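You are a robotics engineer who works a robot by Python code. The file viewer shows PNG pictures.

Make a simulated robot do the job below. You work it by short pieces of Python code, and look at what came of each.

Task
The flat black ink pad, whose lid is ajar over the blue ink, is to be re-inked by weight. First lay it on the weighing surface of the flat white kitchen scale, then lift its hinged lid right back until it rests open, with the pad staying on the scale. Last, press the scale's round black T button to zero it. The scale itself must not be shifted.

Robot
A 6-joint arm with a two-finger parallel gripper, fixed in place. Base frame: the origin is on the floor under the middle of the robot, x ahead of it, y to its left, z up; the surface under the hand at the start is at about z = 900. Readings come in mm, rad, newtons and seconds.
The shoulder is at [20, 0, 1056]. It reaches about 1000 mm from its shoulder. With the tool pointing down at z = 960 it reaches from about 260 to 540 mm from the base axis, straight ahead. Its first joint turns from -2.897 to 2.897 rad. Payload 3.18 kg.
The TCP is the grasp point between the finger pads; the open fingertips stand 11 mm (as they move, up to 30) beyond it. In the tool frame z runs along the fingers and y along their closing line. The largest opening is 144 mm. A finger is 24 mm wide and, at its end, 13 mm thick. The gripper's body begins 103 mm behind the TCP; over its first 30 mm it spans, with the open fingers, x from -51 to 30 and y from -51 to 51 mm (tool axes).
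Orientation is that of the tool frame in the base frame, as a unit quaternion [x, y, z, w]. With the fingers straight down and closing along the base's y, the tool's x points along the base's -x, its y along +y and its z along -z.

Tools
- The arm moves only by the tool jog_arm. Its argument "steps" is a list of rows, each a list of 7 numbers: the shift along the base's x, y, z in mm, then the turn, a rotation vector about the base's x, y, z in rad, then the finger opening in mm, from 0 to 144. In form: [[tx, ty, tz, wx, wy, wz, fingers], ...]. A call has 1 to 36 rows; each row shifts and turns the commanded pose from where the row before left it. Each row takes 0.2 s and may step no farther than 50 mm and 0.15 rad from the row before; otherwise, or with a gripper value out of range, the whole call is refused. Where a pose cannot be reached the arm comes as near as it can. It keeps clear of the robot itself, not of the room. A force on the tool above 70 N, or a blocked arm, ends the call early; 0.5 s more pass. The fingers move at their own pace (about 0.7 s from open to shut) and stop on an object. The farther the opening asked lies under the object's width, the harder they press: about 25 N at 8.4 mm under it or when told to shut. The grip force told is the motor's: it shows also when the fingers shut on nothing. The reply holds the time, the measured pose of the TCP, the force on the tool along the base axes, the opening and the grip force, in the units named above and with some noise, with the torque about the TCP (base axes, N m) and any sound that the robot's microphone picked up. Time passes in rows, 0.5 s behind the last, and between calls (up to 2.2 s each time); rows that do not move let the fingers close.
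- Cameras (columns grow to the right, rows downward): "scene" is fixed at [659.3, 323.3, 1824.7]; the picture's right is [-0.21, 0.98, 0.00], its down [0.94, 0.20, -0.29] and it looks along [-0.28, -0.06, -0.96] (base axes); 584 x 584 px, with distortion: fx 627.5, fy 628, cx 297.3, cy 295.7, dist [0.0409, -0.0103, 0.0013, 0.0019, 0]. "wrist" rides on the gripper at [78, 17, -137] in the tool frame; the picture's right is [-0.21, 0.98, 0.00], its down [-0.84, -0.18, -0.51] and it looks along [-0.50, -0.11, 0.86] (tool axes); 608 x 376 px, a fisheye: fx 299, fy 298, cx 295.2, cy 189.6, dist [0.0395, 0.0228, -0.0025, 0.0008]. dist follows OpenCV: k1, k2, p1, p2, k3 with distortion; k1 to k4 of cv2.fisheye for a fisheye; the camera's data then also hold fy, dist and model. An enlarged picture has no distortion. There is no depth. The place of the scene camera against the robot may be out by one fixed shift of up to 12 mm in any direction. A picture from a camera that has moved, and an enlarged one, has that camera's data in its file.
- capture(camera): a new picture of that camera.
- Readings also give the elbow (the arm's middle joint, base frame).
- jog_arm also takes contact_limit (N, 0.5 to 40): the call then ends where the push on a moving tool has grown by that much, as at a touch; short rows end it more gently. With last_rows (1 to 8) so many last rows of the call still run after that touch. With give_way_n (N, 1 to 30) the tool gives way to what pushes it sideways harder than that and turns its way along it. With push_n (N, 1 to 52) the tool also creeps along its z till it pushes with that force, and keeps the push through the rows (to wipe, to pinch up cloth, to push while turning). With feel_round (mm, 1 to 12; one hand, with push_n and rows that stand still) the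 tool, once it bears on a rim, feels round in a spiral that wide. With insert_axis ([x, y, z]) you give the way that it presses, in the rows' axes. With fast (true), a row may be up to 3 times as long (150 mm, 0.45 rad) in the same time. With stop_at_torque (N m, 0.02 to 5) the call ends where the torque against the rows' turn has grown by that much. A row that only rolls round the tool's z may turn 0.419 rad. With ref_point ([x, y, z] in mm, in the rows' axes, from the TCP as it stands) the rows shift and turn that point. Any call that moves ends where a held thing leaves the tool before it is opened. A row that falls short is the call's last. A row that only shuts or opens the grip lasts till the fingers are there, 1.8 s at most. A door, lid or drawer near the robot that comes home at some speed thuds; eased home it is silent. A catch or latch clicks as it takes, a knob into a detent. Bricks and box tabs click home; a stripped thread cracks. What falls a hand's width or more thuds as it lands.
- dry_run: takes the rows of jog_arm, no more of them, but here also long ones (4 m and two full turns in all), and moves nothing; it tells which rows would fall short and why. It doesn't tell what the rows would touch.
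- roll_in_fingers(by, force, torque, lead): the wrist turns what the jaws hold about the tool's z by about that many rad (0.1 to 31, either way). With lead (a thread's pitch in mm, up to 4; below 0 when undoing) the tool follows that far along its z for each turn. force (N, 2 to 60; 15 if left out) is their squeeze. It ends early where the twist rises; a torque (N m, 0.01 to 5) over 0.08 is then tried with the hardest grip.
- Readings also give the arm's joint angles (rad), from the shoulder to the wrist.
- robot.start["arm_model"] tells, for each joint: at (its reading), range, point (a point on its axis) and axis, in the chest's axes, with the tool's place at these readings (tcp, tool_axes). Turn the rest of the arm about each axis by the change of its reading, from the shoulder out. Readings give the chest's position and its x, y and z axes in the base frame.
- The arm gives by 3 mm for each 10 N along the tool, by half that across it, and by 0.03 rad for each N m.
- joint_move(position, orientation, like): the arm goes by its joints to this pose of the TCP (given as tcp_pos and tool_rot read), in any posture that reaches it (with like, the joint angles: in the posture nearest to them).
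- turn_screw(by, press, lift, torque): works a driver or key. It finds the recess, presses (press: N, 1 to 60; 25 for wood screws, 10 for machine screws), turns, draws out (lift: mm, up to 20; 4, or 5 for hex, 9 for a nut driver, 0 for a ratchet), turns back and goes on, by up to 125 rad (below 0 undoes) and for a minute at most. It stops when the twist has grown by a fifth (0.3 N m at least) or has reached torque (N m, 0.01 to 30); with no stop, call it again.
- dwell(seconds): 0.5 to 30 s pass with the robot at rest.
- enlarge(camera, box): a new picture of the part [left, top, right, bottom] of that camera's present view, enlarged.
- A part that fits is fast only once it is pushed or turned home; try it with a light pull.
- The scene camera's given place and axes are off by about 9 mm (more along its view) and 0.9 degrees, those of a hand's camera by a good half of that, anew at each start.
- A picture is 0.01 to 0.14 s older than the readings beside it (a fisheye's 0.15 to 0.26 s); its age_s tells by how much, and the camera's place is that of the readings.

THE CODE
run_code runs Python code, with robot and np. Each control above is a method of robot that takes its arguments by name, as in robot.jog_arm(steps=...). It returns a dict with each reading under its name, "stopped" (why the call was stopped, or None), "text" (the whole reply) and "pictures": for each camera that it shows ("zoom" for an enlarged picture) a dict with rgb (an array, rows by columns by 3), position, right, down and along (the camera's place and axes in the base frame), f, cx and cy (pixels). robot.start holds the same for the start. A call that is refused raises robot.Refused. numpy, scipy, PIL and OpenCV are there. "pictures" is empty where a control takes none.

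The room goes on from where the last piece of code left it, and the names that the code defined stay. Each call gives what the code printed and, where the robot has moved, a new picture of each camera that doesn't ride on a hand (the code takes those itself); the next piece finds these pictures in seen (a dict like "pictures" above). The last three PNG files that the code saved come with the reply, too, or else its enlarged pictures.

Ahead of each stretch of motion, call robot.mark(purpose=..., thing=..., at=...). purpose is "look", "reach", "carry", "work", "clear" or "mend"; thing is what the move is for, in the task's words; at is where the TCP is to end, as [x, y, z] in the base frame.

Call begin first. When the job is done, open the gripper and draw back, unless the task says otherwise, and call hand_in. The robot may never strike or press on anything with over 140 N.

Request:
begin()

```text
The code runs in /workdir/runs/start0.
time_s: 0.0
tcp_pos: [318.3, -8.6, 956.7]
tool_rot: [-0.001, 1.0, 0.0, 0.0]
contact_force: [0.0, 0.4, -0.5]
moment: [0.0, -0.03, 0.0]
width: 143.6
grip_force: 0.0
joint angles: [0.031, 0.023, 0.0, 2.393, 0.0, 0.726, -0.03]
elbow: [67.5, -0.7, 1451.1]
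chest position: [0.7, 0.6, 1056.8]
chest axes: [[1.0, 0.0, 0.0], [0.0, 1.0, 0.0], [0.0, 0.0, 1.0]]
at 0 s; pictures: scene
```

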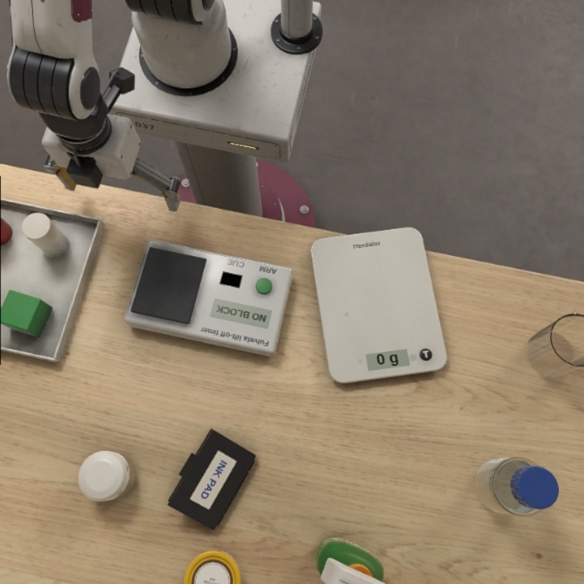

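```python
from PIL import Image
import cv2
print(robot.start.keys())
print(robot.start['arm_model'])
s=robot.start['pictures']['scene']
print({k:v for k,v in s.items() if k!='rgb'})
z1=robot.enlarge(camera='scene',box=[152,420,272,540])
z2=robot.enlarge(camera='scene',box=[290,215,470,395])
w=robot.capture(camera='wrist')
for n,r in (('z1',z1),('z2',z2),('w',w)):
    for k,p in r['pictures'].items():
        Image.fromarray(p['rgb']).save(n+'.png'); print(n,k,p['rgb'].shape,{a:b for a,b in p.items() if a!='rgb'})
```

```text
dict_keys(['stopped', 'text', 'time_s', 'tcp_pos', 'tool_rot', 'contact_force', 'moment', 'width', 'grip_force', 'joint angles', 'elbow', 'chest position', 'chest axes', 'pictures', 'arm_model'])
{'at': [0.03054, 0.02217, 0.0, 2.3932, -0.00017, 0.72606, -0.03037], 'range': [[-2.86234, 2.86234], [-1.46608, 2.05949], [0.0, 0.0], [0.03491, 2.56563], [-2.86234, 2.86234], [-2.00713, 0.95993], [-3.00197, 3.00197]], 'point': [[20.0, 0.0, -168.4], [20.0, 0.0, 0.0], [22.6, -0.1, 118.0], [67.0, -1.4, 392.5], [167.1, -4.5, 337.4], [319.0, -9.1, 166.3], [319.0, -9.1, 96.3]], 'axis': [[0.0, 0.0, -1.0], [0.0305, 0.9995, 0.0], [0.0, 0.0, 0.0], [0.0305, 0.9995, 0.0], [0.6637, -0.0203, -0.7477], [0.0305, 0.9995, -0.0001], [0.0001, -0.0001, -1.0]], 'slides': [False, False, False, False, False, False, False], 'tcp': [319.0, -9.2, -99.7], 'tool_axes': [[-1.0, 0.0, -0.0001], [0.0, 1.0, -0.0001], [0.0001, -0.0001, -1.0]]}
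{'position': array([ 659.3,  323.3, 1824.7]), 'right': array([-0.2101,  0.9777,  0.    ]), 'down': array([ 0.9366,  0.2012, -0.287 ]), 'along': array([-0.2806, -0.0603, -0.9579]), 'f': 627.5, 'cx': 297.3, 'cy': 295.7, 'fy': 628.0, 'dist': array([ 0.0409, -0.0103,  0.0013,  0.0019,  0.    ]), 'model': 'radial', 'age_s': 0.091}
z1 zoom (584, 584, 3) {'position': array([ 659.3,  323.3, 1824.7]), 'right': array([-0.2101,  0.9777,  0.    ]), 'down': array([ 0.9366,  0.2012, -0.287 ]), 'along': array([-0.2806, -0.0603, -0.9579]), 'f': 3063.8, 'cx': 707.5, 'cy': -601.7, 'age_s': 0.091}
z2 zoom (584, 584, 3) {'position': array([ 659.3,  323.3, 1824.7]), 'right': array([-0.2101,  0.9777,  0.    ]), 'down': array([ 0.9366,  0.2012, -0.287 ]), 'along': array([-0.2806, -0.0603, -0.9579]), 'f': 2038.9, 'cx': 24.5, 'cy': 262.0, 'age_s': 0.091}
w wrist (376, 608, 3) {'position': array([ 241.4,    7.9, 1093.5]), 'right': array([2.085e-01, 9.780e-01, 6.000e-04]), 'down': array([ 0.8429, -0.18  ,  0.5071]), 'along': array([ 0.4962, -0.1052, -0.8618]), 'f': 299.0, 'cx': 295.2, 'cy': 189.6, 'fy': 298.0, 'dist': array([ 0.0395,  0.0228, -0.0025,  0.0008]), 'model': 'fisheye', 'age_s': 0.236}
at 0 s; pictures: z1.png, z2.png, w.png
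```

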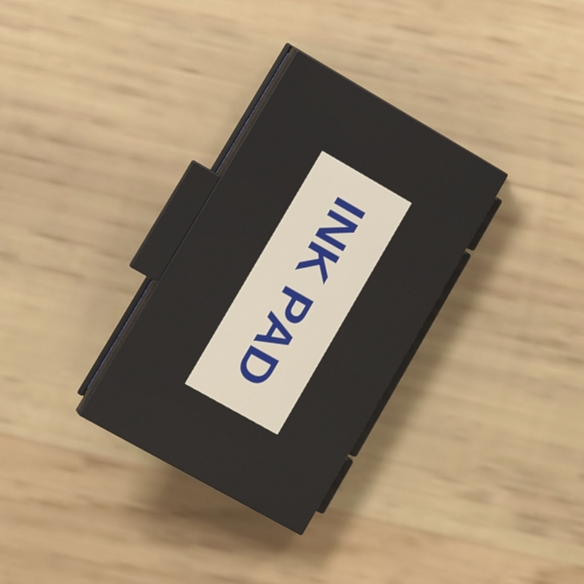

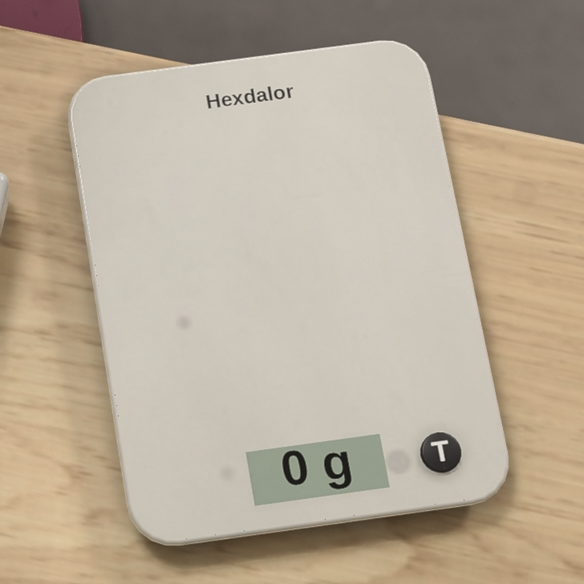

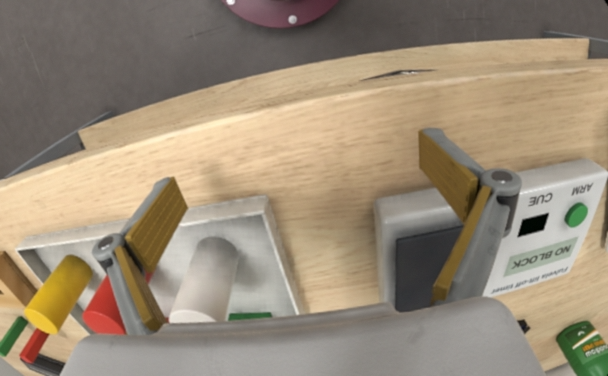

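```python
from scipy.spatial.transform import Rotation as R
def ray(p,u,v):
    f=p['f'];fy=p.get('fy',f)
    K=np.array([[f,0,p['cx']],[0,fy,p['cy']],[0,0,1]])
    pt=np.array([[[u,v]]],float)
    if p.get('model')=='fisheye': x,y=cv2.fisheye.undistortPoints(pt,K,np.array(p['dist']))[0,0]
    elif p.get('dist') is not None: x,y=cv2.undistortPoints(pt,K,np.array(p['dist']))[0,0]
    else: x,y=(u-p['cx'])/f,(v-p['cy'])/fy
    d=x*np.array(p['right'])+y*np.array(p['down'])+np.array(p['along'])
    return np.array(p['position'],float),d/np.linalg.norm(d)
def atz(p,u,v,z):
    o,d=ray(p,u,v); return o+d*(z-o[2])/d[2]
def proj(p,P):
    P=np.atleast_2d(np.array(P,float))-p['position']
    c=np.stack([P@p['right'],P@p['down'],P@p['along']],1)
    f=p['f'];fy=p.get('fy',f)
    K=np.array([[f,0,p['cx']],[0,fy,p['cy']],[0,0,1]])
    if p.get('model')=='fisheye': return cv2.fisheye.projectPoints(c[None],np.zeros(3),np.zeros(3),K,np.array(p['dist']))[0][0]
    return cv2.projectPoints(c,np.zeros(3),np.zeros(3),K,np.array(p['dist']) if p.get('dist') is not None else None)[0][:,0]
def tri(rs):
    A=np.zeros((3,3));b=np.zeros(3)
    for o,d in rs:
        M=np.eye(3)-np.outer(d,d);A+=M;b+=M@o
    X=np.linalg.solve(A,b)
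    return X,[np.linalg.norm(np.cross(X-o,d)) for o,d in rs]
np.set_printoptions(precision=2,suppress=True)
Z1=z1['pictures']['zoom'];Z2=z2['pictures']['zoom'];W0=w['pictures']['wrist']
for n,uv in dict(f1=(297,49),f2=(78,412),h1=(507,175),h2=(302,534),t1=(194,161),t2=(131,267),t3=(217,175),t4=(153,280),b1=(288,44),b2=(78,392),k1=(501,201),k2=(323,513)).items():
    print(n,atz(Z1,*uv,918))
for n,uv in dict(a=(66,83),b=(421,36),c=(515,497),d=(137,547),T=(441,452),disp=(318,469)).items():
    print(n,atz(Z2,*uv,920))
z3=robot.enlarge(camera='scene',box=[10,60,200,250]);Image.fromarray(z3['pictures']['zoom']['rgb']).save('z3.png')
z4=robot.enlarge(camera='scene',box=[160,425,230,495]);a=z4['pictures']['zoom']['rgb'];Image.fromarray((255*(a/255.)**0.5).astype(np.uint8)).save('z4.png')
z5=robot.enlarge(camera='scene',box=[160,470,230,540]);a=z5['pictures']['zoom']['rgb'];Image.fromarray((255*(a/255.)**0.5).astype(np.uint8)).save('z5.png')
```

```text
f1 [611.66 191.09 918.  ]
f2 [721.7 155.7 918. ]
h1 [633.42 258.84 918.  ]
h2 [739.71 225.23 918.  ]
t1 [648.53 169.96 918.  ]
t2 [680.67 159.96 918.  ]
t3 [650.92 177.42 918.  ]
t4 [682.79 167.01 918.  ]
b1 [610.83 188.18 918.  ]
b2 [716.53 154.27 918.  ]
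k1 [640.82 258.81 918.  ]
k2 [733.15 229.59 918.  ]
a [303.22 266.98 920.  ]
b [243.85 428.35 920.  ]
c [455.54 504.15 920.  ]
d [513.11 343.03 920.  ]
T [442.24 468.63 920.  ]
disp [461.54 415.75 920.  ]
at 0 s; pictures: z3.png, z4.png, z5.png
```

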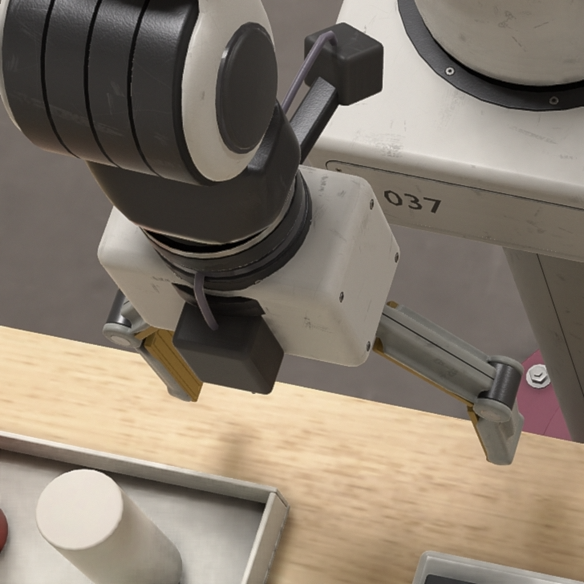

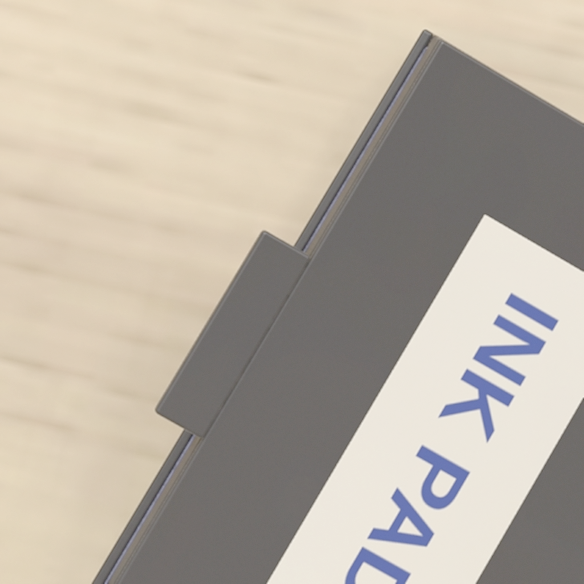

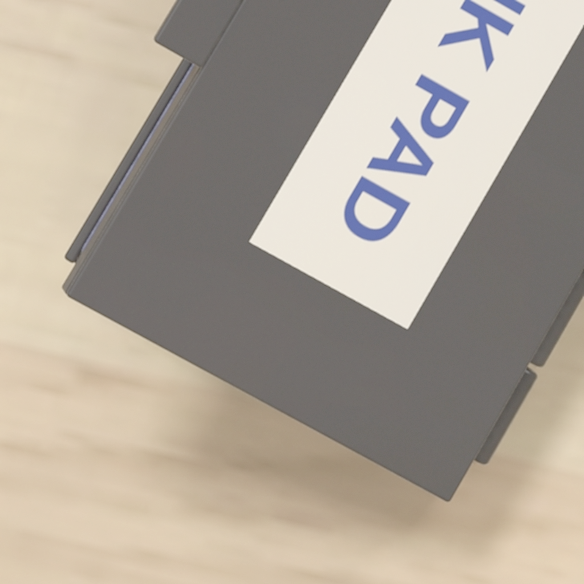

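```python
S0=s;Z3=z3['pictures']['zoom']
tcp=np.array(robot.start['tcp_pos'])
for sy in(-1,1):
  for dx in (-12,12):
    print(sy,dx,proj(Z3,[tcp+[dx,sy*72,-11],tcp+[dx,sy*85,-11]]))
print('green btn',tri([ray(S0,264,286),ray(W0,577,214)]))
print('cue',tri([ray(S0,231,280),ray(W0,534,224)]))
for n,uv in dict(jar=(105,475),yel=(212,575),glass=(555,352),bottle=(500,480),cyl=(55,245)).items(): print(n,atz(S0,*uv,900))
def Rtool(az,tilt):
    # az: azimuth (deg) of the pad's long axis; fingers lean toward the hinge side (az+90) by tilt
    a=np.radians(az);t=np.radians(tilt)
    L=np.array([np.cos(a),np.sin(a),0]);H=np.array([-np.sin(a),np.cos(a),0])
    z=H*np.sin(t)+np.array([0,0,-1])*np.cos(t);y=-L;x=np.cross(y,z)
    return R.from_matrix(np.stack([x,y,z],1))
R0=R.from_quat(robot.start['tool_rot'])
for t in (12,16,20,25):
    Rg=Rtool(-17.6,t);P=np.array([675,207,925.]);Pp=P-Rg.apply([0,0,90])
    rows=[[0,0,80,0,0,0,144],list(Pp-tcp-[0,0,80])+list((Rg*R0.inv()).as_rotvec())+[144],list(P-Pp)+[0,0,0,144]]
    print(t,robot.dry_run(steps=rows)['text'])
z6=robot.enlarge(camera='scene',box=[50,384,270,584]);Image.fromarray(z6['pictures']['zoom']['rgb']).save('z6.png')
z7=robot.enlarge(camera='wrist',box=[380,100,608,330]);Image.fromarray(z7['pictures']['zoom']['rgb']).save('z7.png')
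z8=robot.enlarge(camera='scene',box=[0,180,300,400]);Image.fromarray(z8['pictures']['zoom']['rgb']).save('z8.png')
```

```text
-1 -12 [[239.09 404.01]
 [214.1  399.02]]
-1 12 [[224.36 447.22]
 [199.21 442.16]]
1 -12 [[518.6  459.82]
 [544.08 464.91]]
1 12 [[505.72 503.82]
 [531.37 508.98]]
green btn (array([398.46, 215.7 , 944.22]), [np.float64(1.739481875286437), np.float64(1.739481875286502)])
cue (array([398.03, 166.67, 942.76]), [np.float64(0.24125219751910068), np.float64(0.241252197519095)])
jar [702.86  55.2  900.  ]
yel [796.11 234.79 900.  ]
glass [393.14 657.44 900.  ]
bottle [592.12 599.25 900.  ]
cyl [ 387.03 -124.49  900.  ]
12 would fall short: row 1, 2, 3 (row 1: joint 5 at its end (1 is at the shoulder); short by 12.0 mm and 0.0 rad; no clear posture reaches the last pose from here; it does with the tool turned by [-0.07, -0.244, -0.052] rad about the base axes)
16 would fall short: row 1, 2, 3 (row 1: joint 5 at its end (1 is at the shoulder); short by 12.0 mm and 0.0 rad; another posture of the arm reaches the last pose)
20 would fall short: row 1, 2, 3 (row 1: joint 5 at its end (1 is at the shoulder); short by 12.0 mm and 0.0 rad; another posture of the arm reaches the last pose)
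25 would fall short: row 1, 2, 3 (row 1: joint 5 at its end (1 is at the shoulder); short by 12.0 mm and 0.0 rad; another posture of the arm reaches the last pose)
at 0 s; pictures: scene, z6.png, z7.png, z8.png
```

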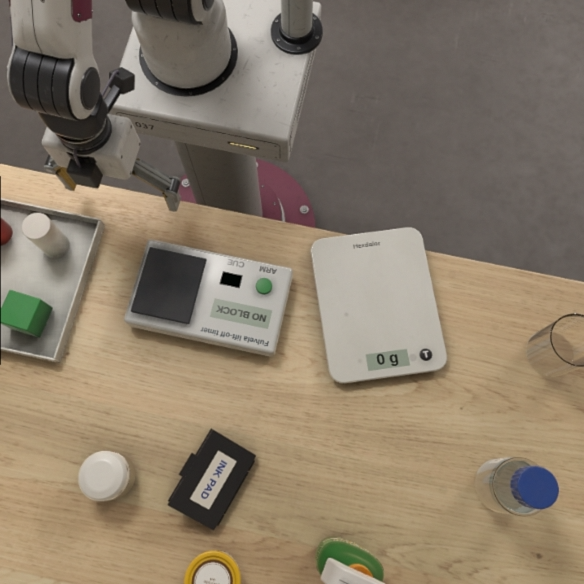

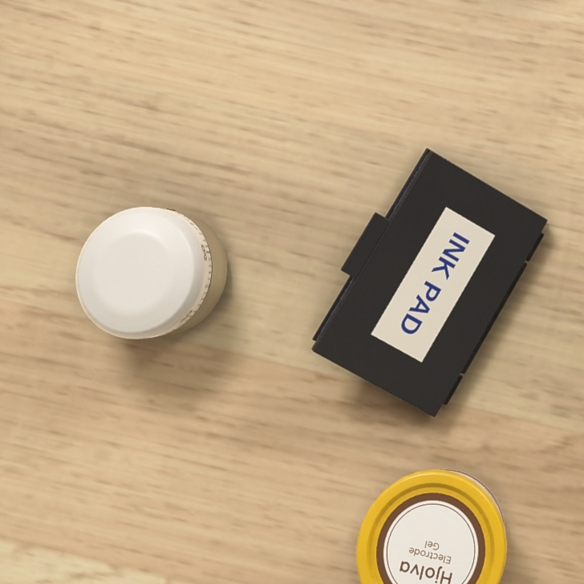

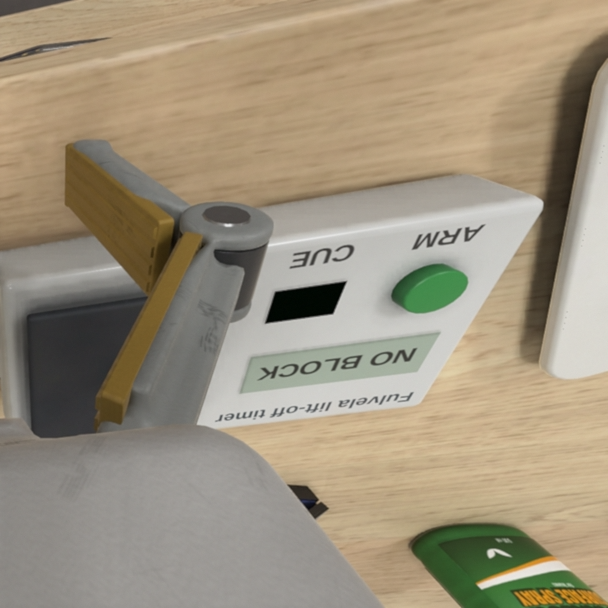

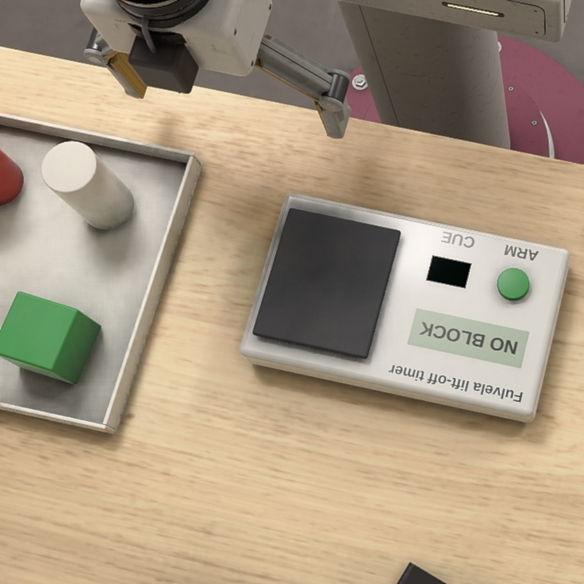

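```python
from scipy.optimize import least_squares
AM=robot.start['arm_model'];CH=np.array([0,0,1056.4])
q0=np.array(AM['at']);PT=np.array(AM['point']);AX=np.array(AM['axis']);RG=np.array(AM['range'])
IDX=[0,1,3,4,5,6]
def fk(q):
    p=np.array(AM['tcp']);Rm=R.from_matrix(np.array(AM['tool_axes']).T)
    for i in IDX[::-1]:
        r=R.from_rotvec(AX[i]/np.linalg.norm(AX[i])*(q[i]-q0[i]))
        p=PT[i]+r.apply(p-PT[i]);Rm=r*Rm
    return p+CH,Rm
def ik(P,Rt,qi=None):
    qi=q0.copy() if qi is None else np.array(qi)
    def f(x):
        q=np.zeros(7);q[IDX]=x;p,r=fk(q);return np.r_[(p-P)/300,(r*Rt.inv()).as_rotvec()]
    s_=least_squares(f,qi[IDX]);q=np.zeros(7);q[IDX]=s_.x
    return q,s_.cost
def Rt2(az,tilt,roll=0):
    a=np.radians(az);H=np.array([-np.sin(a),np.cos(a),0])
    return R.from_rotvec(-H*np.radians(roll))*Rtool(az,tilt)
qi=np.array([-0.3,0.8,0,1.3,0,0.8,-1.0])
for t in (10,15,20,25,30,35,40,45):
  for roll in (0,5,10):
    Rg=Rt2(-17.6,t,roll);P=np.array([688,218,925.])
    q,c=ik(P,Rg,qi);q2,c2=ik(P+[0,0,40],Rg,q);q3,c3=ik(P-Rg.apply([0,0,80]),Rg,q)
    print(t,roll,q,round(c,6),round(q2[5],2),round(q3[5],2))
```

```text
10 0 [-0.26  0.96  0.    0.92  0.16  1.18 -1.06] 0.0 1.27 1.35
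10 5 [-0.28  0.89  0.    1.05  0.11  1.03 -1.04] 0.0 1.12 1.17
10 10 [-0.3   0.84  0.    1.17  0.06  0.89 -1.01] 0.0 0.98 1.02
15 0 [-0.23  0.92  0.    1.01  0.25  1.09 -1.14] 0.0 1.18 1.24
15 5 [-0.25  0.86  0.    1.13  0.22  0.95 -1.14] 0.0 1.03 1.08
15 10 [-0.27  0.81  0.    1.24  0.18  0.81 -1.12] 0.0 0.89 0.93
20 0 [-0.2   0.89  0.    1.09  0.36  1.01 -1.23] 0.0 1.1 1.15
20 5 [-0.22  0.83  0.    1.21  0.34  0.88 -1.25] 0.0 0.96 1.0
20 10 [-0.24  0.79  0.    1.31  0.31  0.74 -1.26] 0.0 0.82 0.85
25 0 [-0.17  0.87  0.    1.16  0.48  0.95 -1.34] 0.0 1.03 1.08
25 5 [-0.19  0.82  0.    1.27  0.47  0.82 -1.38] 0.0 0.9 0.94
25 10 [-0.2   0.77  0.    1.36  0.47  0.69 -1.42] 0.0 0.77 0.79
30 0 [-0.14  0.85  0.    1.23  0.61  0.91 -1.46] 0.0 0.98 1.03
30 5 [-0.16  0.81  0.    1.32  0.62  0.79 -1.53] 0.0 0.86 0.89
30 10 [-0.17  0.77  0.    1.41  0.65  0.66 -1.6 ] 0.0 0.73 0.76
35 0 [-0.12  0.85  0.    1.28  0.74  0.89 -1.59] 0.0 0.95 1.0
35 5 [-0.13  0.8   0.    1.37  0.78  0.77 -1.68] 0.0 0.83 0.87
35 10 [-0.14  0.77  0.    1.45  0.83  0.66 -1.78] 0.0 0.72 0.75
40 0 [-0.09  0.85  0.    1.33  0.88  0.88 -1.73] 0.0 0.93 0.98
40 5 [-0.1   0.81  0.    1.41  0.93  0.78 -1.84] 0.0 0.83 0.87
40 10 [-0.11  0.77  0.    1.49  1.01  0.68 -1.96] 0.0 0.73 0.77
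45 0 [-0.06  0.85  0.    1.37  1.02  0.89 -1.87] 0.0 0.93 0.98
45 5 [-0.07  0.82  0.    1.44  1.08  0.8  -1.99] 0.0 0.84 0.89
45 10 [-0.08  0.79  0.    1.51  1.16  0.72 -2.13] 0.0 0.76 0.81
at 0 s; pictures: none, as the robot has not moved
```

```python
def zoom(cam,box,name=None,gamma=1):
    r=robot.enlarge(camera=cam,box=[int(b) for b in box]);p=r['pictures']['zoom']
    if name: Image.fromarray((255*(p['rgb']/255.)**gamma).astype(np.uint8)).save(name+'.png')
    return p
print(w.keys())
def wtiles():
    r=robot.capture(camera='wrist');W=r['pictures']['wrist'];T=[]
    for x in (0,136,272,408):
        for y in (0,150):
            T.append(zoom('wrist',[x,y,x+200,y+200]))
    return dict(W=W,T=T,r=r)
V0=wtiles()
ST=[zoom('scene',[x,y,x+200,y+200]) for x in (0,128,256,384) for y in (170,280,384)]
FL=zoom('wrist',[90,160,210,280],'fl');FR=zoom('wrist',[405,115,525,235],'fr')
```

```text
dict_keys(['stopped', 'text', 'taken', 'pictures'])
at 0 s; pictures: fl.png, fr.png
```

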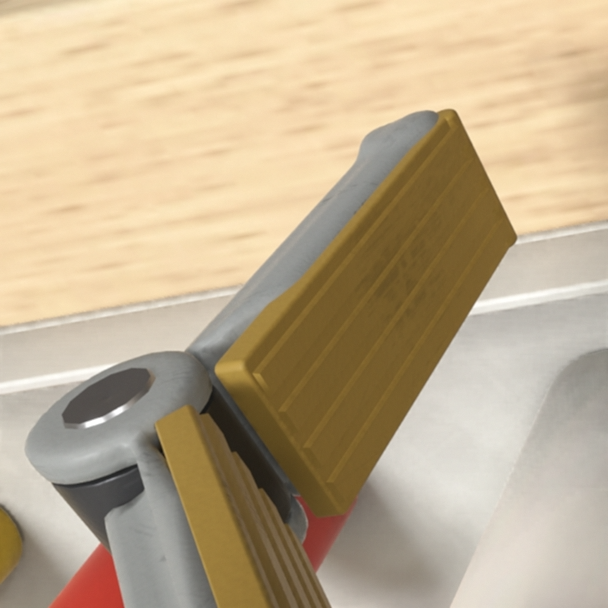

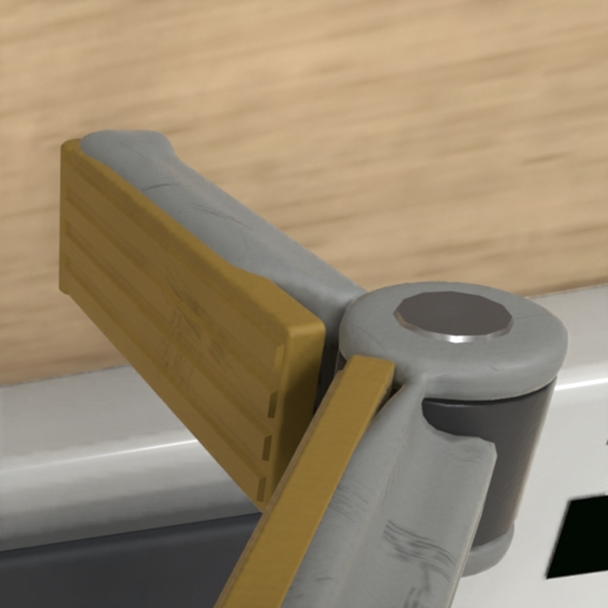

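```python
def toolray(p,u,v,P,Rm):
    o,d=ray(p,u,v);return Rm.inv().apply(o-P),Rm.inv().apply(d)
for p,y,pts in ((FL,-71.8,[(455,111),(517,240),(247,372),(345,513)]),(FR,71.8,[(62,145),(60,290),(288,335),(265,508)])):
    for uv in pts:
        o,d=toolray(p,*uv,tcp,R0);print(uv,o+d*(y-o[1])/d[1])
class St: pass
cur=St();cur.P=tcp.copy();cur.R=R0;cur.w=144.
from scipy.spatial.transform import Slerp
from scipy.interpolate import PchipInterpolator
def rows_of(poses,P=None,Rm=None):
    P=cur.P if P is None else P;Rm=cur.R if Rm is None else Rm;rows=[]
    for p,r,w_ in poses:
        rows.append([float(x) for x in list(np.array(p)-P)+list((r*Rm.inv()).as_rotvec())+[w_]]);P=np.array(p);Rm=r
    return rows
def spline(keys,ease=True):
    # keys: (row index, P, R, w); starts at the commanded pose
    ks=[(0,cur.P,cur.R,cur.w)]+keys;t=[k[0] for k in ks];n=t[-1]
    fp=PchipInterpolator(t,np.array([k[1] for k in ks],float));fr=PchipInterpolator(t,np.array([(k[2]*cur.R.inv()).as_rotvec() for k in ks]))
    out=[]
    for i in range(1,n+1):
        u=i/n
        if ease:u=0.5*u+0.5*(3*u*u-2*u**3)
        out.append((fp(u*n),R.from_rotvec(fr(u*n))*cur.R,float(np.interp(u*n,t,[k[3] for k in ks]))))
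    return out
def go(poses,**kw):
    r=robot.jog_arm(steps=rows_of(poses),**kw)
    if r['stopped'] is None: cur.P,cur.R,cur.w=np.array(poses[-1][0],float),poses[-1][1],poses[-1][2]
    else: cur.P,cur.R=np.array(r['tcp_pos']),R.from_quat(r['tool_rot'])
    cur.last=r;print(r['text']);print('cmd',cur.P,'rot err',np.degrees((R.from_quat(r['tool_rot'])*cur.R.inv()).as_rotvec()));return r
def check(poses,qi=None):
    q=np.array(cur.last['joint angles']) if hasattr(cur,'last') else q0
    for p,r,w_ in poses:
        q,c=ik(p,r,q);print(p,q,round(w_),'BAD' if c>1e-6 or np.any(q<RG[:,0]-1e-6) or np.any(q>RG[:,1]+1e-6) else '')
    rw=np.array(rows_of(poses));print('max step',np.linalg.norm(rw[:,:3],axis=1).max(),np.linalg.norm(rw[:,3:6],axis=1).max())
    print(robot.dry_run(steps=rows_of(poses))['text'])
Rg=Rt2(-17.6,30,0);Pg=np.array([686,213,925.]);Ppre=Pg-Rg.apply([0,0,85])
Rpre=Rt2(-17.6,30,5)
sl=Slerp([0,1],R.concatenate([R0,Rpre]))
path=spline([(3,[345,5,1005],sl(0.1),144),(9,[520,95,1030],sl(0.62),144),(15,Ppre,Rpre,134)])
check(path)
```

```text
(455, 111) [ 13.18 -71.8   15.46]
(517, 240) [-10.43 -71.8   15.23]
(247, 372) [ 13.65 -71.8  -43.62]
(345, 513) [ -8.02 -71.8  -43.35]
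(62, 145) [14.01 71.8  10.59]
(60, 290) [-9.44 71.8  10.91]
(288, 335) [ 14.47  71.8  -46.27]
(265, 508) [ -6.82  71.8  -46.19]
[320.64  -7.43 968.66] [ 0.03 -0.    0.    2.37  0.    0.76 -0.05] 144 
[326.36  -4.52 983.33] [ 0.02 -0.02  0.    2.34  0.01  0.8  -0.08] 144 
[336.05   0.43 997.68] [ 0.02 -0.03  0.    2.3   0.03  0.84 -0.12] 144 
[ 349.62    7.36 1007.21] [ 0.01 -0.03  0.    2.27  0.05  0.85 -0.18] 144 
[ 374.08   19.94 1014.55] [-0.01 -0.    0.    2.22  0.08  0.84 -0.29] 144 
[ 409.78   38.35 1021.13] [-0.03  0.05  0.    2.14  0.14  0.82 -0.44] 144 
[ 451.84   60.03 1026.26] [-0.05  0.12  0.    2.05  0.21  0.8  -0.63] 144 
[ 493.93   81.66 1029.33] [-0.06  0.2   0.    1.94  0.3   0.79 -0.83] 144 
[ 529.77   99.98 1029.88] [-0.06  0.28  0.    1.85  0.36  0.8  -0.98] 143 
[ 561.7   116.22 1027.73] [-0.07  0.35  0.    1.75  0.42  0.81 -1.12] 141 
[ 591.12  131.15 1023.36] [-0.07  0.43  0.    1.66  0.47  0.83 -1.24] 140 
[ 617.46  144.48 1017.47] [-0.08  0.5   0.    1.57  0.51  0.85 -1.34] 138 
[ 640.21  155.95 1010.83] [-0.08  0.57  0.    1.48  0.54  0.87 -1.41] 136 
[ 658.92  165.35 1004.28] [-0.08  0.63  0.    1.41  0.56  0.9  -1.47] 135 
[673.15 172.49 998.61] [-0.09  0.68  0.    1.34  0.58  0.92 -1.51] 134 
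max step 47.60265814059943 0.17086894232184313
every row is in reach
at 0 s; pictures: scene
```

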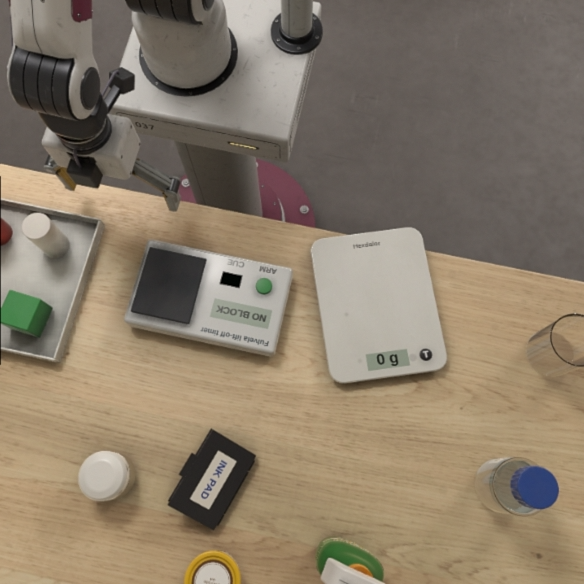

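```python
path=spline([(4,[345,5,1005],sl(0.1),144),(12,[520,95,1030],sl(0.62),144),(19,Ppre,Rpre,134)])
rw=np.array(rows_of(path));print(np.linalg.norm(rw[:,:3],axis=1).max(),np.linalg.norm(rw[:,3:6],axis=1).max())
robot.mark(purpose='reach',thing='ink pad',at=Pg.tolist())
r=go(path)
V1=wtiles();V1['P']=np.array(r['tcp_pos']);V1['R']=R.from_quat(r['tool_rot']);V0['P']=tcp;V0['R']=R0
Image.fromarray(V1['W']['rgb']).resize((1216,752),Image.LANCZOS).save('w.png')
```

```text
36.43916364083908 0.1283402610446563
time_s: 4.7
tcp_pos: [672.9, 174.3, 997.4]
tool_rot: [-0.579, 0.772, 0.119, 0.234]
contact_force: [-0.4, 0.8, -0.9]
moment: [0.01, 0.01, 0.04]
width: 132.8
grip_force: 0.1
joint angles: [-0.087, 0.677, 0.0, 1.344, 0.578, 0.916, -1.513]
elbow: [293.7, 20.6, 1339.6]
joints allow a turn about the tool's z of: [4.538, -1.396]
chest position: [0.7, 0.6, 1056.8]
chest axes: [[1.0, 0.0, 0.0], [0.0, 1.0, 0.0], [0.0, 0.0, 1.0]]
cmd [673.15 172.49 998.61] rot err [ 0.06 -0.02  0.  ]
at 5 s; pictures: scene, w.png
```

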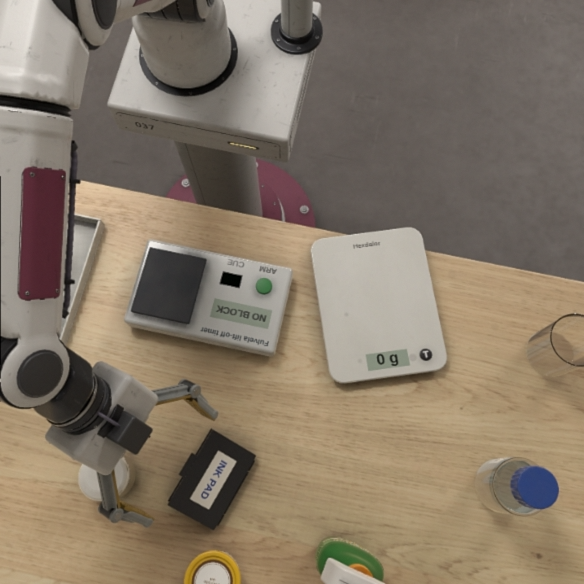

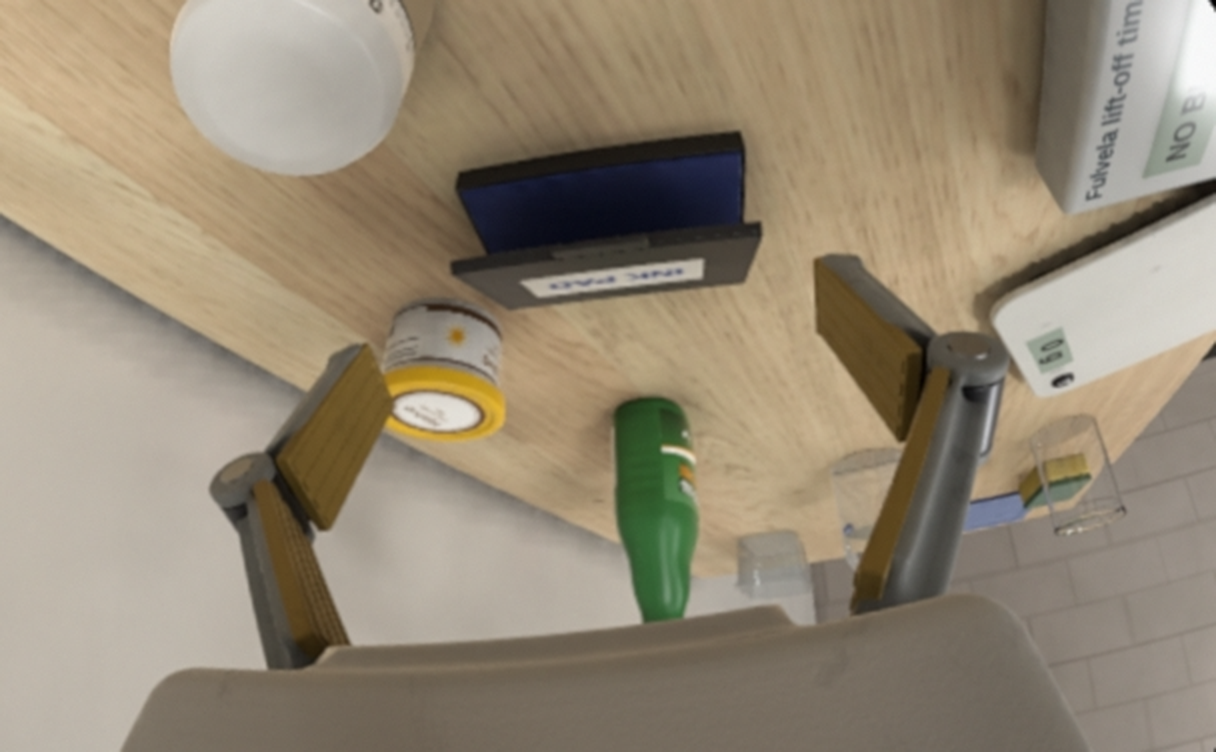

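```python
A1=zoom('wrist',[215,70,305,160],'a1',0.5);A2=zoom('wrist',[300,58,390,148],'a2',0.5)
A3=zoom('scene',[85,365,255,535],'a3',0.8)
```

```text
at 5 s; pictures: a1.png, a2.png, a3.png
```

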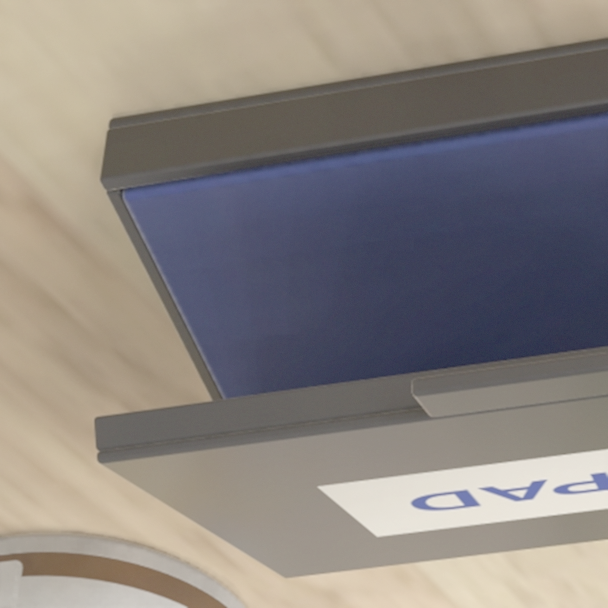

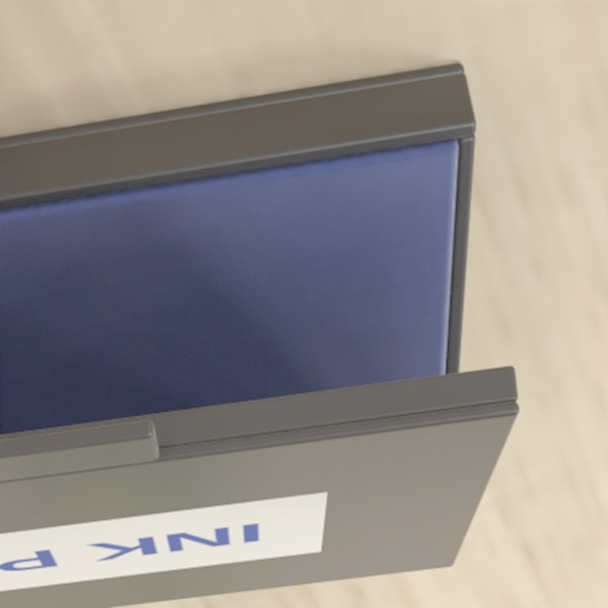

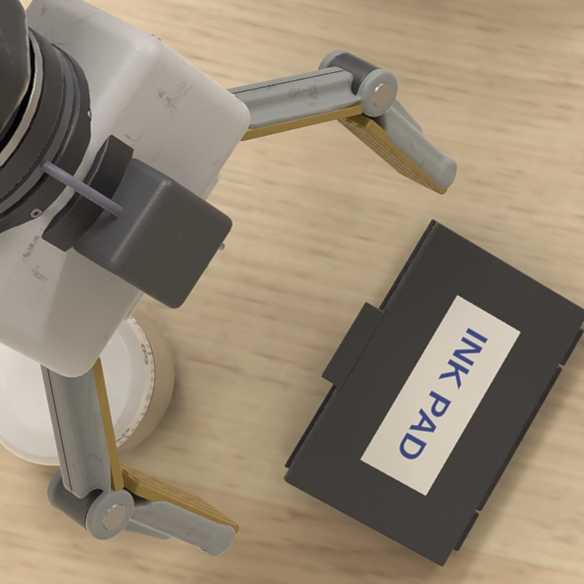

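```python
FL1=zoom('wrist',[95,160,215,280],'fl');FR1=zoom('wrist',[395,115,515,235],'fr');A4=zoom('wrist',[480,80,608,208],'a4')
```

```text
at 5 s; pictures: fl.png, fr.png, a4.png
```

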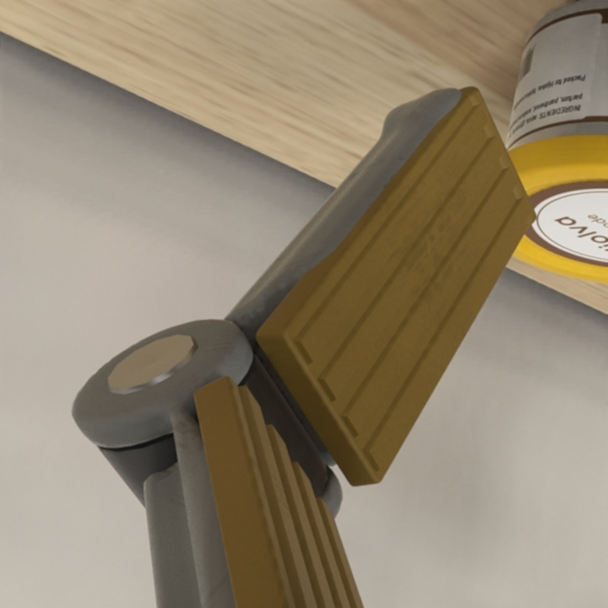

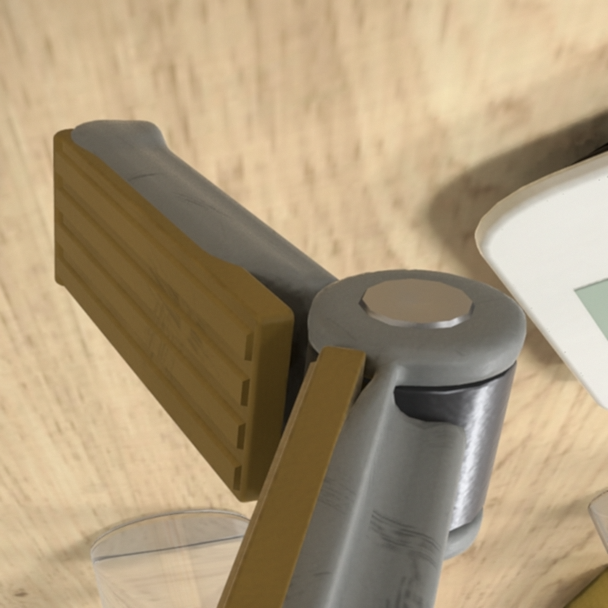

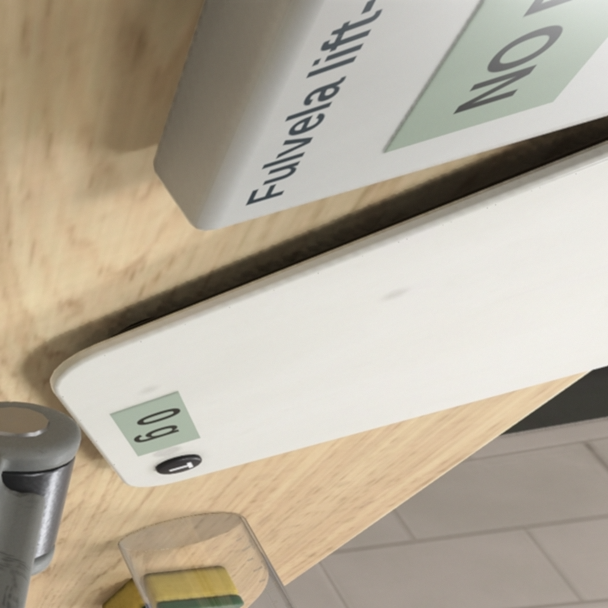

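```python
Z7=z7['pictures']['zoom'];Z8=z8['pictures']['zoom']
V0['w']=143.6;V1['w']=133.2
def corr(p,x,V=None):
    q=dict(p)
    if V is None: dR=R.from_rotvec(x[3:6]);dp=x[0:3]
    else: dR=R.from_rotvec(V['R'].apply(x[9:12]));dp=V['R'].apply(x[6:9])
    q['position']=np.array(p['position'])+dp
    for k in('right','down','along'):q[k]=dR.apply(p[k])
    return q
def pj(p,X):
    d=np.array(X)-p['position'];z=d@p['along'];return np.stack([p['cx']+p['f']*(d@p['right'])/z,p['cy']+p['f']*(d@p['down'])/z],-1)
free={
'f1':[(Z1,None,297,49),(A2,V1,518,412)],'f2':[(Z1,None,82,414),(A1,V1,98,462)],
'h1':[(Z1,None,507,175),(A2,V1,453,567)],'h2':[(Z1,None,302,534),(A1,V1,287,577)],
'b1':[(Z1,None,287,43),(A2,V1,475,130)],'b2':[(Z1,None,78,392),(A1,V1,101,182)],
't1':[(Z1,None,194,161),(A2,V1,155,436)],'t2':[(Z1,None,131,267),(A1,V1,413,393)],
'l1':[(Z1,None,322,151),(A2,V1,328,492)],'l2':[(Z1,None,411,204),(A2,V1,321,551)],'l3':[(Z1,None,278,434),(A1,V1,378,537)],'l4':[(Z1,None,185,383),(A1,V1,317,486)],
'd1':[(Z2,None,246,452),(A4,V1,177,391)],'d2':[(Z2,None,381,434),(A4,V1,200,437)],'d3':[(Z2,None,389,487),(A4,V1,137,457)],'d4':[(Z2,None,255,505),(A4,V1,110,414)],
'st':[(Z2,None,184,323),(A4,V1,395,294)],'T':[(Z2,None,440,451),(A4,V1,180,466)],
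'm1':[(Z8,None,416,310),(Z7,V0,254,357)],'m2':[(Z8,None,530,332),(Z7,V0,441,333),(A4,V1,553,101)],'m3':[(Z8,None,524,370),(Z7,V0,420,371),(A4,V1,385,152)],'m4':[(Z8,None,408,347),(Z7,V0,242,393)],
'c1':[(Z8,None,431,255),(Z7,V0,274,290)],'c2':[(Z8,None,471,263),(Z7,V0,347,281)],'c3':[(Z8,None,466,291),(Z7,V0,333,315)],'c4':[(Z8,None,426,283),(Z7,V0,265,323)]}
# finger obs: (picture, camera's view or None, hand's view, kind, sx, sy, u, v)
fo=[(FL,V0,V0,'k',1,-1,107,396),(FR,V0,V0,'k',1,1,453,313),(FL1,V1,V1,'k',1,-1,150,361),(FR1,V1,V1,'k',1,1,417,301),
(A3,None,V1,'k',-1,1,381,95),(A3,None,V1,'k',-1,-1,113,517),(Z3,None,V0,'k',-1,1,493,411),(Z3,None,V0,'k',-1,-1,117,334),
(FL,V0,V0,'t',1,-1,455,111),(FL,V0,V0,'t',-1,-1,517,240),(FR,V0,V0,'t',1,1,62,145),(FR,V0,V0,'t',-1,1,60,290),
(FL1,V1,V1,'t',1,-1,477,88),(FL1,V1,V1,'t',-1,-1,537,215),(FR1,V1,V1,'t',1,1,54,135),(FR1,V1,V1,'t',-1,1,55,281),
(A3,None,V1,'t',-1,1,443,193),(A3,None,V1,'t',-1,-1,238,528),(Z3,None,V0,'t',-1,1,486,461),(Z3,None,V0,'t',-1,-1,196,401)]
Vs=[V0,V1];plane=[]
level=[('f1','f2'),('h1','h2'),('b1','b2'),('l1','l4'),('l2','l3'),('d1','d2'),('d1','d3'),('d1','d4'),('d1','st'),('m1','m2'),('m3','m4'),('m1','m4')]
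def res(x,out=None):
    r=list(x[0:3]/8)+list(x[3:6]/0.012)+list(x[6:9]/4)+list(x[9:12]/0.007)
    X={}
    for n,ob in free.items():
        cs=[corr(p,x,V) for p,V,u,v in ob]
        X[n]=tri([ray(c,o[2],o[3]) for c,o in zip(cs,ob)])[0]
        for c,o in zip(cs,ob): r+=list((pj(c,X[n])-o[2:])*np.linalg.norm(X[n]-c['position'])/c['f']/0.5)
    for a,b in level:r.append((X[a][2]-X[b][2])/0.7)
    xk,dk,lk,xt,dt,z0=x[12:18]
    for p,Vc,V,kind,sx,sy,u,v in fo:
        e=x[18+[id(a) for a in Vs].index(id(V))]
        L=[sx*xk,sy*(V['w']/2+dk),e-lk] if kind=='k' else [sx*xt,sy*(V['w']/2+dt),e]
        Xw=V['P']+V['R'].apply(L);c=corr(p,x,Vc)
        r+=list((pj(c,Xw)-[u,v])*np.linalg.norm(Xw-c['position'])/c['f']/(0.4 if Vc else 0.8))
    r+=[dt/1.5,(z0-900)/30]
    for (p1,Va,u1,v1),(p2,Vb,u2,v2) in plane:
        r+=list((atz(corr(p1,x,Va),u1,v1,z0)-atz(corr(p2,x,Vb),u2,v2,z0))[:2]/1.5)
    if out is not None: out.update(X)
    return np.array(r)
x0=np.r_[np.zeros(12),15,10,65,11.5,0,900,11,15]
sol=least_squares(res,x0,x_scale=np.r_[[1]*3,[.002]*3,[1]*3,[.002]*3,[1]*8],loss='soft_l1');xc=sol.x
X={};rr=res(xc,X);print(xc[:3],np.degrees(xc[3:6]),xc[6:9],np.degrees(xc[9:12]),xc[12:],np.sqrt((rr**2).mean()),np.abs(rr).max())
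for n in X:print(n,X[n])
for p,uv,n in((A2,(461,64),'b1'),(A1,(110,119),'b2')):
    print('base bottom',tri([ray(corr(p,xc,V1),*uv),(X[n],np.array([0,0,1.]))]))
```

```text
[  3.08  11.98 -24.63] [-0.17 -0.5   0.04] [-2.01  1.48 -1.25] [ 0.61 -0.1  -0.17] [ 11.34  15.96  57.82  11.76   0.3  900.    11.51  18.21] 0.9861066342363899 5.683199231042791
f1 [625.08 207.74 942.77]
f2 [729.46 175.19 942.6 ]
h1 [644.78 269.67 913.43]
h2 [748.77 236.8  913.12]
b1 [622.57 199.41 908.41]
b2 [726.58 166.28 908.09]
t1 [659.71 188.41 946.59]
t2 [690.07 178.86 946.18]
l1 [649.73 220.05 934.52]
l2 [658.1  246.06 921.98]
l3 [724.59 225.04 922.09]
l4 [716.38 198.86 934.55]
d1 [476.06 390.72 913.87]
d2 [455.11 447.54 912.94]
d3 [478.2  454.73 914.04]
d4 [498.24 398.77 914.02]
st [423.85 352.87 913.41]
T [457.84 473.81 915.52]
m1 [445.74 162.67 931.19]
m2 [445.31 247.58 931.3 ]
m3 [473.   249.17 930.45]
m4 [474.13 163.5  930.21]
c1 [402.3  162.65 931.  ]
c2 [402.6  193.08 931.51]
c3 [424.14 194.41 930.34]
c4 [423.9  164.24 929.92]
base bottom (array([622.69, 199.4 , 897.06]), [np.float64(0.1196447838733663), np.float64(0.11964478387340508)])
base bottom (array([726.59, 166.28, 897.41]), [np.float64(0.007818456427462504), np.float64(0.007818456427476155)])
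at 5 s; pictures: none, as the robot has not moved
```

```python
def patch(c,xy,z,half,res_=0.6):
    n=int(half/res_);g=np.arange(-n,n+1)*res_
    G=np.stack(np.broadcast_arrays(xy[0]+g[None,:],xy[1]+g[:,None],z),-1)
    if np.any((G-c['position'])@c['along']<20):return None
    uv=pj(c,G).astype(np.float32);h,w_=c['rgb'].shape[:2]
    if uv.min()<0 or uv[...,0].max()>w_-1 or uv[...,1].max()>h-1:return None
    return cv2.remap(c['rgb'],uv[...,0],uv[...,1],cv2.INTER_LINEAR)
def wood(a):
    a=a.astype(float);return np.mean((a[...,0]>a[...,2]*1.15)&(a[...,0]<a[...,2]*1.9)&(a[...,0]>95))>0.995
def hp(a):
    g=np.log(a.astype(np.float32).mean(2)+1);return cv2.GaussianBlur(g,(0,0),1.2)-cv2.GaussianBlur(g,(0,0),6)
def matchplane(V,x,z,maxd=380):
    out=[];Ts=[(p,corr(p,x,V)) for p in V['T']];Ss=[(p,corr(p,x)) for p in ST]
    for gx in range(290,850,18):
        for gy in range(-200,650,18):
            if np.linalg.norm(np.array([gx,gy,z])-V['W']['position'])>maxd:continue
            a=b=None
            for p,c in Ts:
                a=patch(c,(gx,gy),z,16)
                if a is not None:break
            if a is None or not wood(a):continue
            for p2,c2 in Ss:
                b=patch(c2,(gx,gy),z,24)
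                if b is not None:break
            if b is None:continue
            m=cv2.matchTemplate(hp(b),hp(a),cv2.TM_CCOEFF_NORMED);_,mx,_,l=cv2.minMaxLoc(m)
            if mx<0.7 or min(l)==0 or max(l)==m.shape[0]-1:continue
            d=(np.array(l)-(m.shape[0]-1)/2)*0.6
            out.append(((p,V,*pj(c,[gx,gy,z])),(p2,None,*pj(c2,[gx+d[0],gy+d[1],z]))))
    return out
m0=matchplane(V0,xc,897.5);m1=matchplane(V1,xc,897.5);print(len(m0),len(m1))
plane=m0+m1
def solve():
    global xc,X
    sol=least_squares(res,xc,x_scale=np.r_[[1]*3,[.002]*3,[1]*3,[.002]*3,[1]*(len(xc)-12)],loss='cauchy');xc=sol.x
    X={};rr=res(xc,X);print(xc[:3],np.degrees(xc[3:6]),xc[6:9],np.degrees(xc[9:12]),xc[12:],np.sqrt((rr**2).mean()),np.abs(rr).max());return rr
rr=solve()
for n in X:print(n,X[n])
for p,uv,n in((A2,(461,64),'b1'),(A1,(110,119),'b2')):
    print('base bottom',tri([ray(corr(p,xc,V1),*uv),(X[n],np.array([0,0,1.]))]))
n=2*len(plane);print('plane rms',np.sqrt((rr[-n:]**2).mean())*1.5);print(rr[-n-2-2*len(fo):-n-2].reshape(-1,2))
```

```text
57 114
[  2.     7.45 -22.37] [ 0.26 -0.6   0.22] [-1.    1.53 -0.19] [ 0.6  -0.28 -0.16] [ 11.45  16.55  57.85  11.89   0.99 894.14  13.29  20.13] 0.7780006109246053 6.680922775345719
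f1 [625.49 209.07 940.71]
f2 [730.7  176.61 940.22]
h1 [645.23 271.49 911.44]
h2 [750.   238.72 910.86]
b1 [623.02 200.92 905.87]
b2 [727.94 167.84 905.13]
t1 [660.4  189.76 944.35]
t2 [691.01 180.23 943.83]
l1 [650.29 221.56 932.41]
l2 [658.67 247.77 919.91]
l3 [725.68 226.81 919.84]
l4 [717.47 200.42 932.24]
d1 [475.5  392.46 912.63]
d2 [454.34 449.51 911.88]
d3 [477.5  456.82 912.99]
d4 [497.75 400.63 912.78]
st [423.23 354.26 912.1 ]
T [457.02 475.91 914.55]
m1 [446.29 163.56 929.95]
m2 [445.31 248.32 930.25]
m3 [473.06 249.97 929.44]
m4 [474.78 164.44 929.07]
c1 [402.68 163.47 929.64]
c2 [402.85 193.93 930.28]
c3 [424.48 195.31 929.16]
c4 [424.36 165.1  928.62]
base bottom (array([623.01, 200.92, 894.48]), [np.float64(0.01633263571581768), np.float64(0.01633263571543522)])
base bottom (array([727.96, 167.81, 894.38]), [np.float64(0.03583708378105033), np.float64(0.035837083781027755)])
plane rms 0.7228262673671105
[[-0.63  0.42]
 [-1.09  0.03]
 [ 6.68 -0.78]
 [ 0.29  0.22]
 [ 3.07 -2.08]
 [-0.01  0.64]
 [-0.25 -0.6 ]
 [ 0.69  0.23]
 [-4.33 -0.08]
 [-3.82  0.03]
 [-0.35 -1.39]
 [-0.31 -1.21]
 [ 0.94  0.1 ]
 [ 0.41  1.07]
 [ 2.32  0.26]
 [ 2.36 -0.11]
 [ 0.87 -0.1 ]
 [ 0.32 -1.52]
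 [-1.19 -2.73]
 [-1.57 -2.27]]
at 5 s; pictures: none, as the robot has not moved
```

```python
def LH(az):
    a=np.radians(az);return np.array([np.cos(a),np.sin(a),0]),np.array([-np.sin(a),np.cos(a),0])
UP=np.array([0,0,1.])
az0=-17.45;L0,H0=LH(az0);C0=np.array([686.4,219.3,0])
off=V1['P']-cur.P;print(off)
Rg=Rt2(az0,30,0);Pg=C0-5*H0+UP*927
Pn=Pg-Rg.apply([0,0,6])-off
path=spline([(4,0.5*(cur.P+Pn),Rt2(az0,30,2.2),126),(8,Pn,Rg,120)])
check(path)
robot.mark(purpose='reach',thing='ink pad',at=Pg.tolist())
r=go(path)
def view(r,w_=None):
    V=wtiles();V['P']=np.array(r['tcp_pos']);V['R']=R.from_quat(r['tool_rot']);V['w']=w_ or r['width']
    Image.fromarray(V['W']['rgb']).resize((1216,752),Image.LANCZOS).save('w.png');return V
V2=view(r)
FL2=zoom('wrist',[125,140,245,260],'fl',0.7);FR2=zoom('wrist',[360,90,480,210],'fr',0.7)
```

```text
[-0.25  1.81 -1.21]
[674.08 175.63 993.14] [-0.09  0.69  0.    1.33  0.58  0.92 -1.51] 133 
[675.4  180.08 985.37] [-0.1   0.71  0.    1.32  0.58  0.92 -1.5 ] 131 
[676.99 185.41 976.07] [-0.1   0.73  0.    1.31  0.59  0.92 -1.5 ] 128 
[678.7  191.17 966.01] [-0.11  0.75  0.    1.29  0.59  0.92 -1.49] 126 
[680.41 196.94 955.95] [-0.12  0.78  0.    1.28  0.6   0.92 -1.48] 124 
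[682.   202.27 946.65] [-0.12  0.8   0.    1.26  0.6   0.92 -1.48] 122 
[683.32 206.72 938.88] [-0.13  0.82  0.    1.25  0.6   0.92 -1.47] 121 
[684.25 209.86 933.41] [-0.13  0.83  0.    1.24  0.6   0.92 -1.47] 120 
max step 11.721642443117195 0.013874933045751558
every row is in reach
time_s: 6.8
tcp_pos: [684.5, 208.9, 933.0]
tool_rot: [-0.572, 0.779, 0.151, 0.209]
contact_force: [-0.4, -0.6, -0.6]
moment: [0.0, 0.01, 0.0]
width: 120.5
grip_force: 0.0
joint angles: [-0.133, 0.833, 0.0, 1.241, 0.6, 0.922, -1.471]
elbow: [336.5, 41.3, 1294.6]
joints allow a turn about the tool's z of: [4.363, -1.396]
chest position: [0.7, 0.6, 1056.8]
chest axes: [[1.0, 0.0, 0.0], [0.0, 1.0, 0.0], [0.0, 0.0, 1.0]]
cmd [684.25 209.86 933.41] rot err [-0.18 -0.17 -0.03]
at 7 s; pictures: scene, w.png, fl.png, fr.png
```

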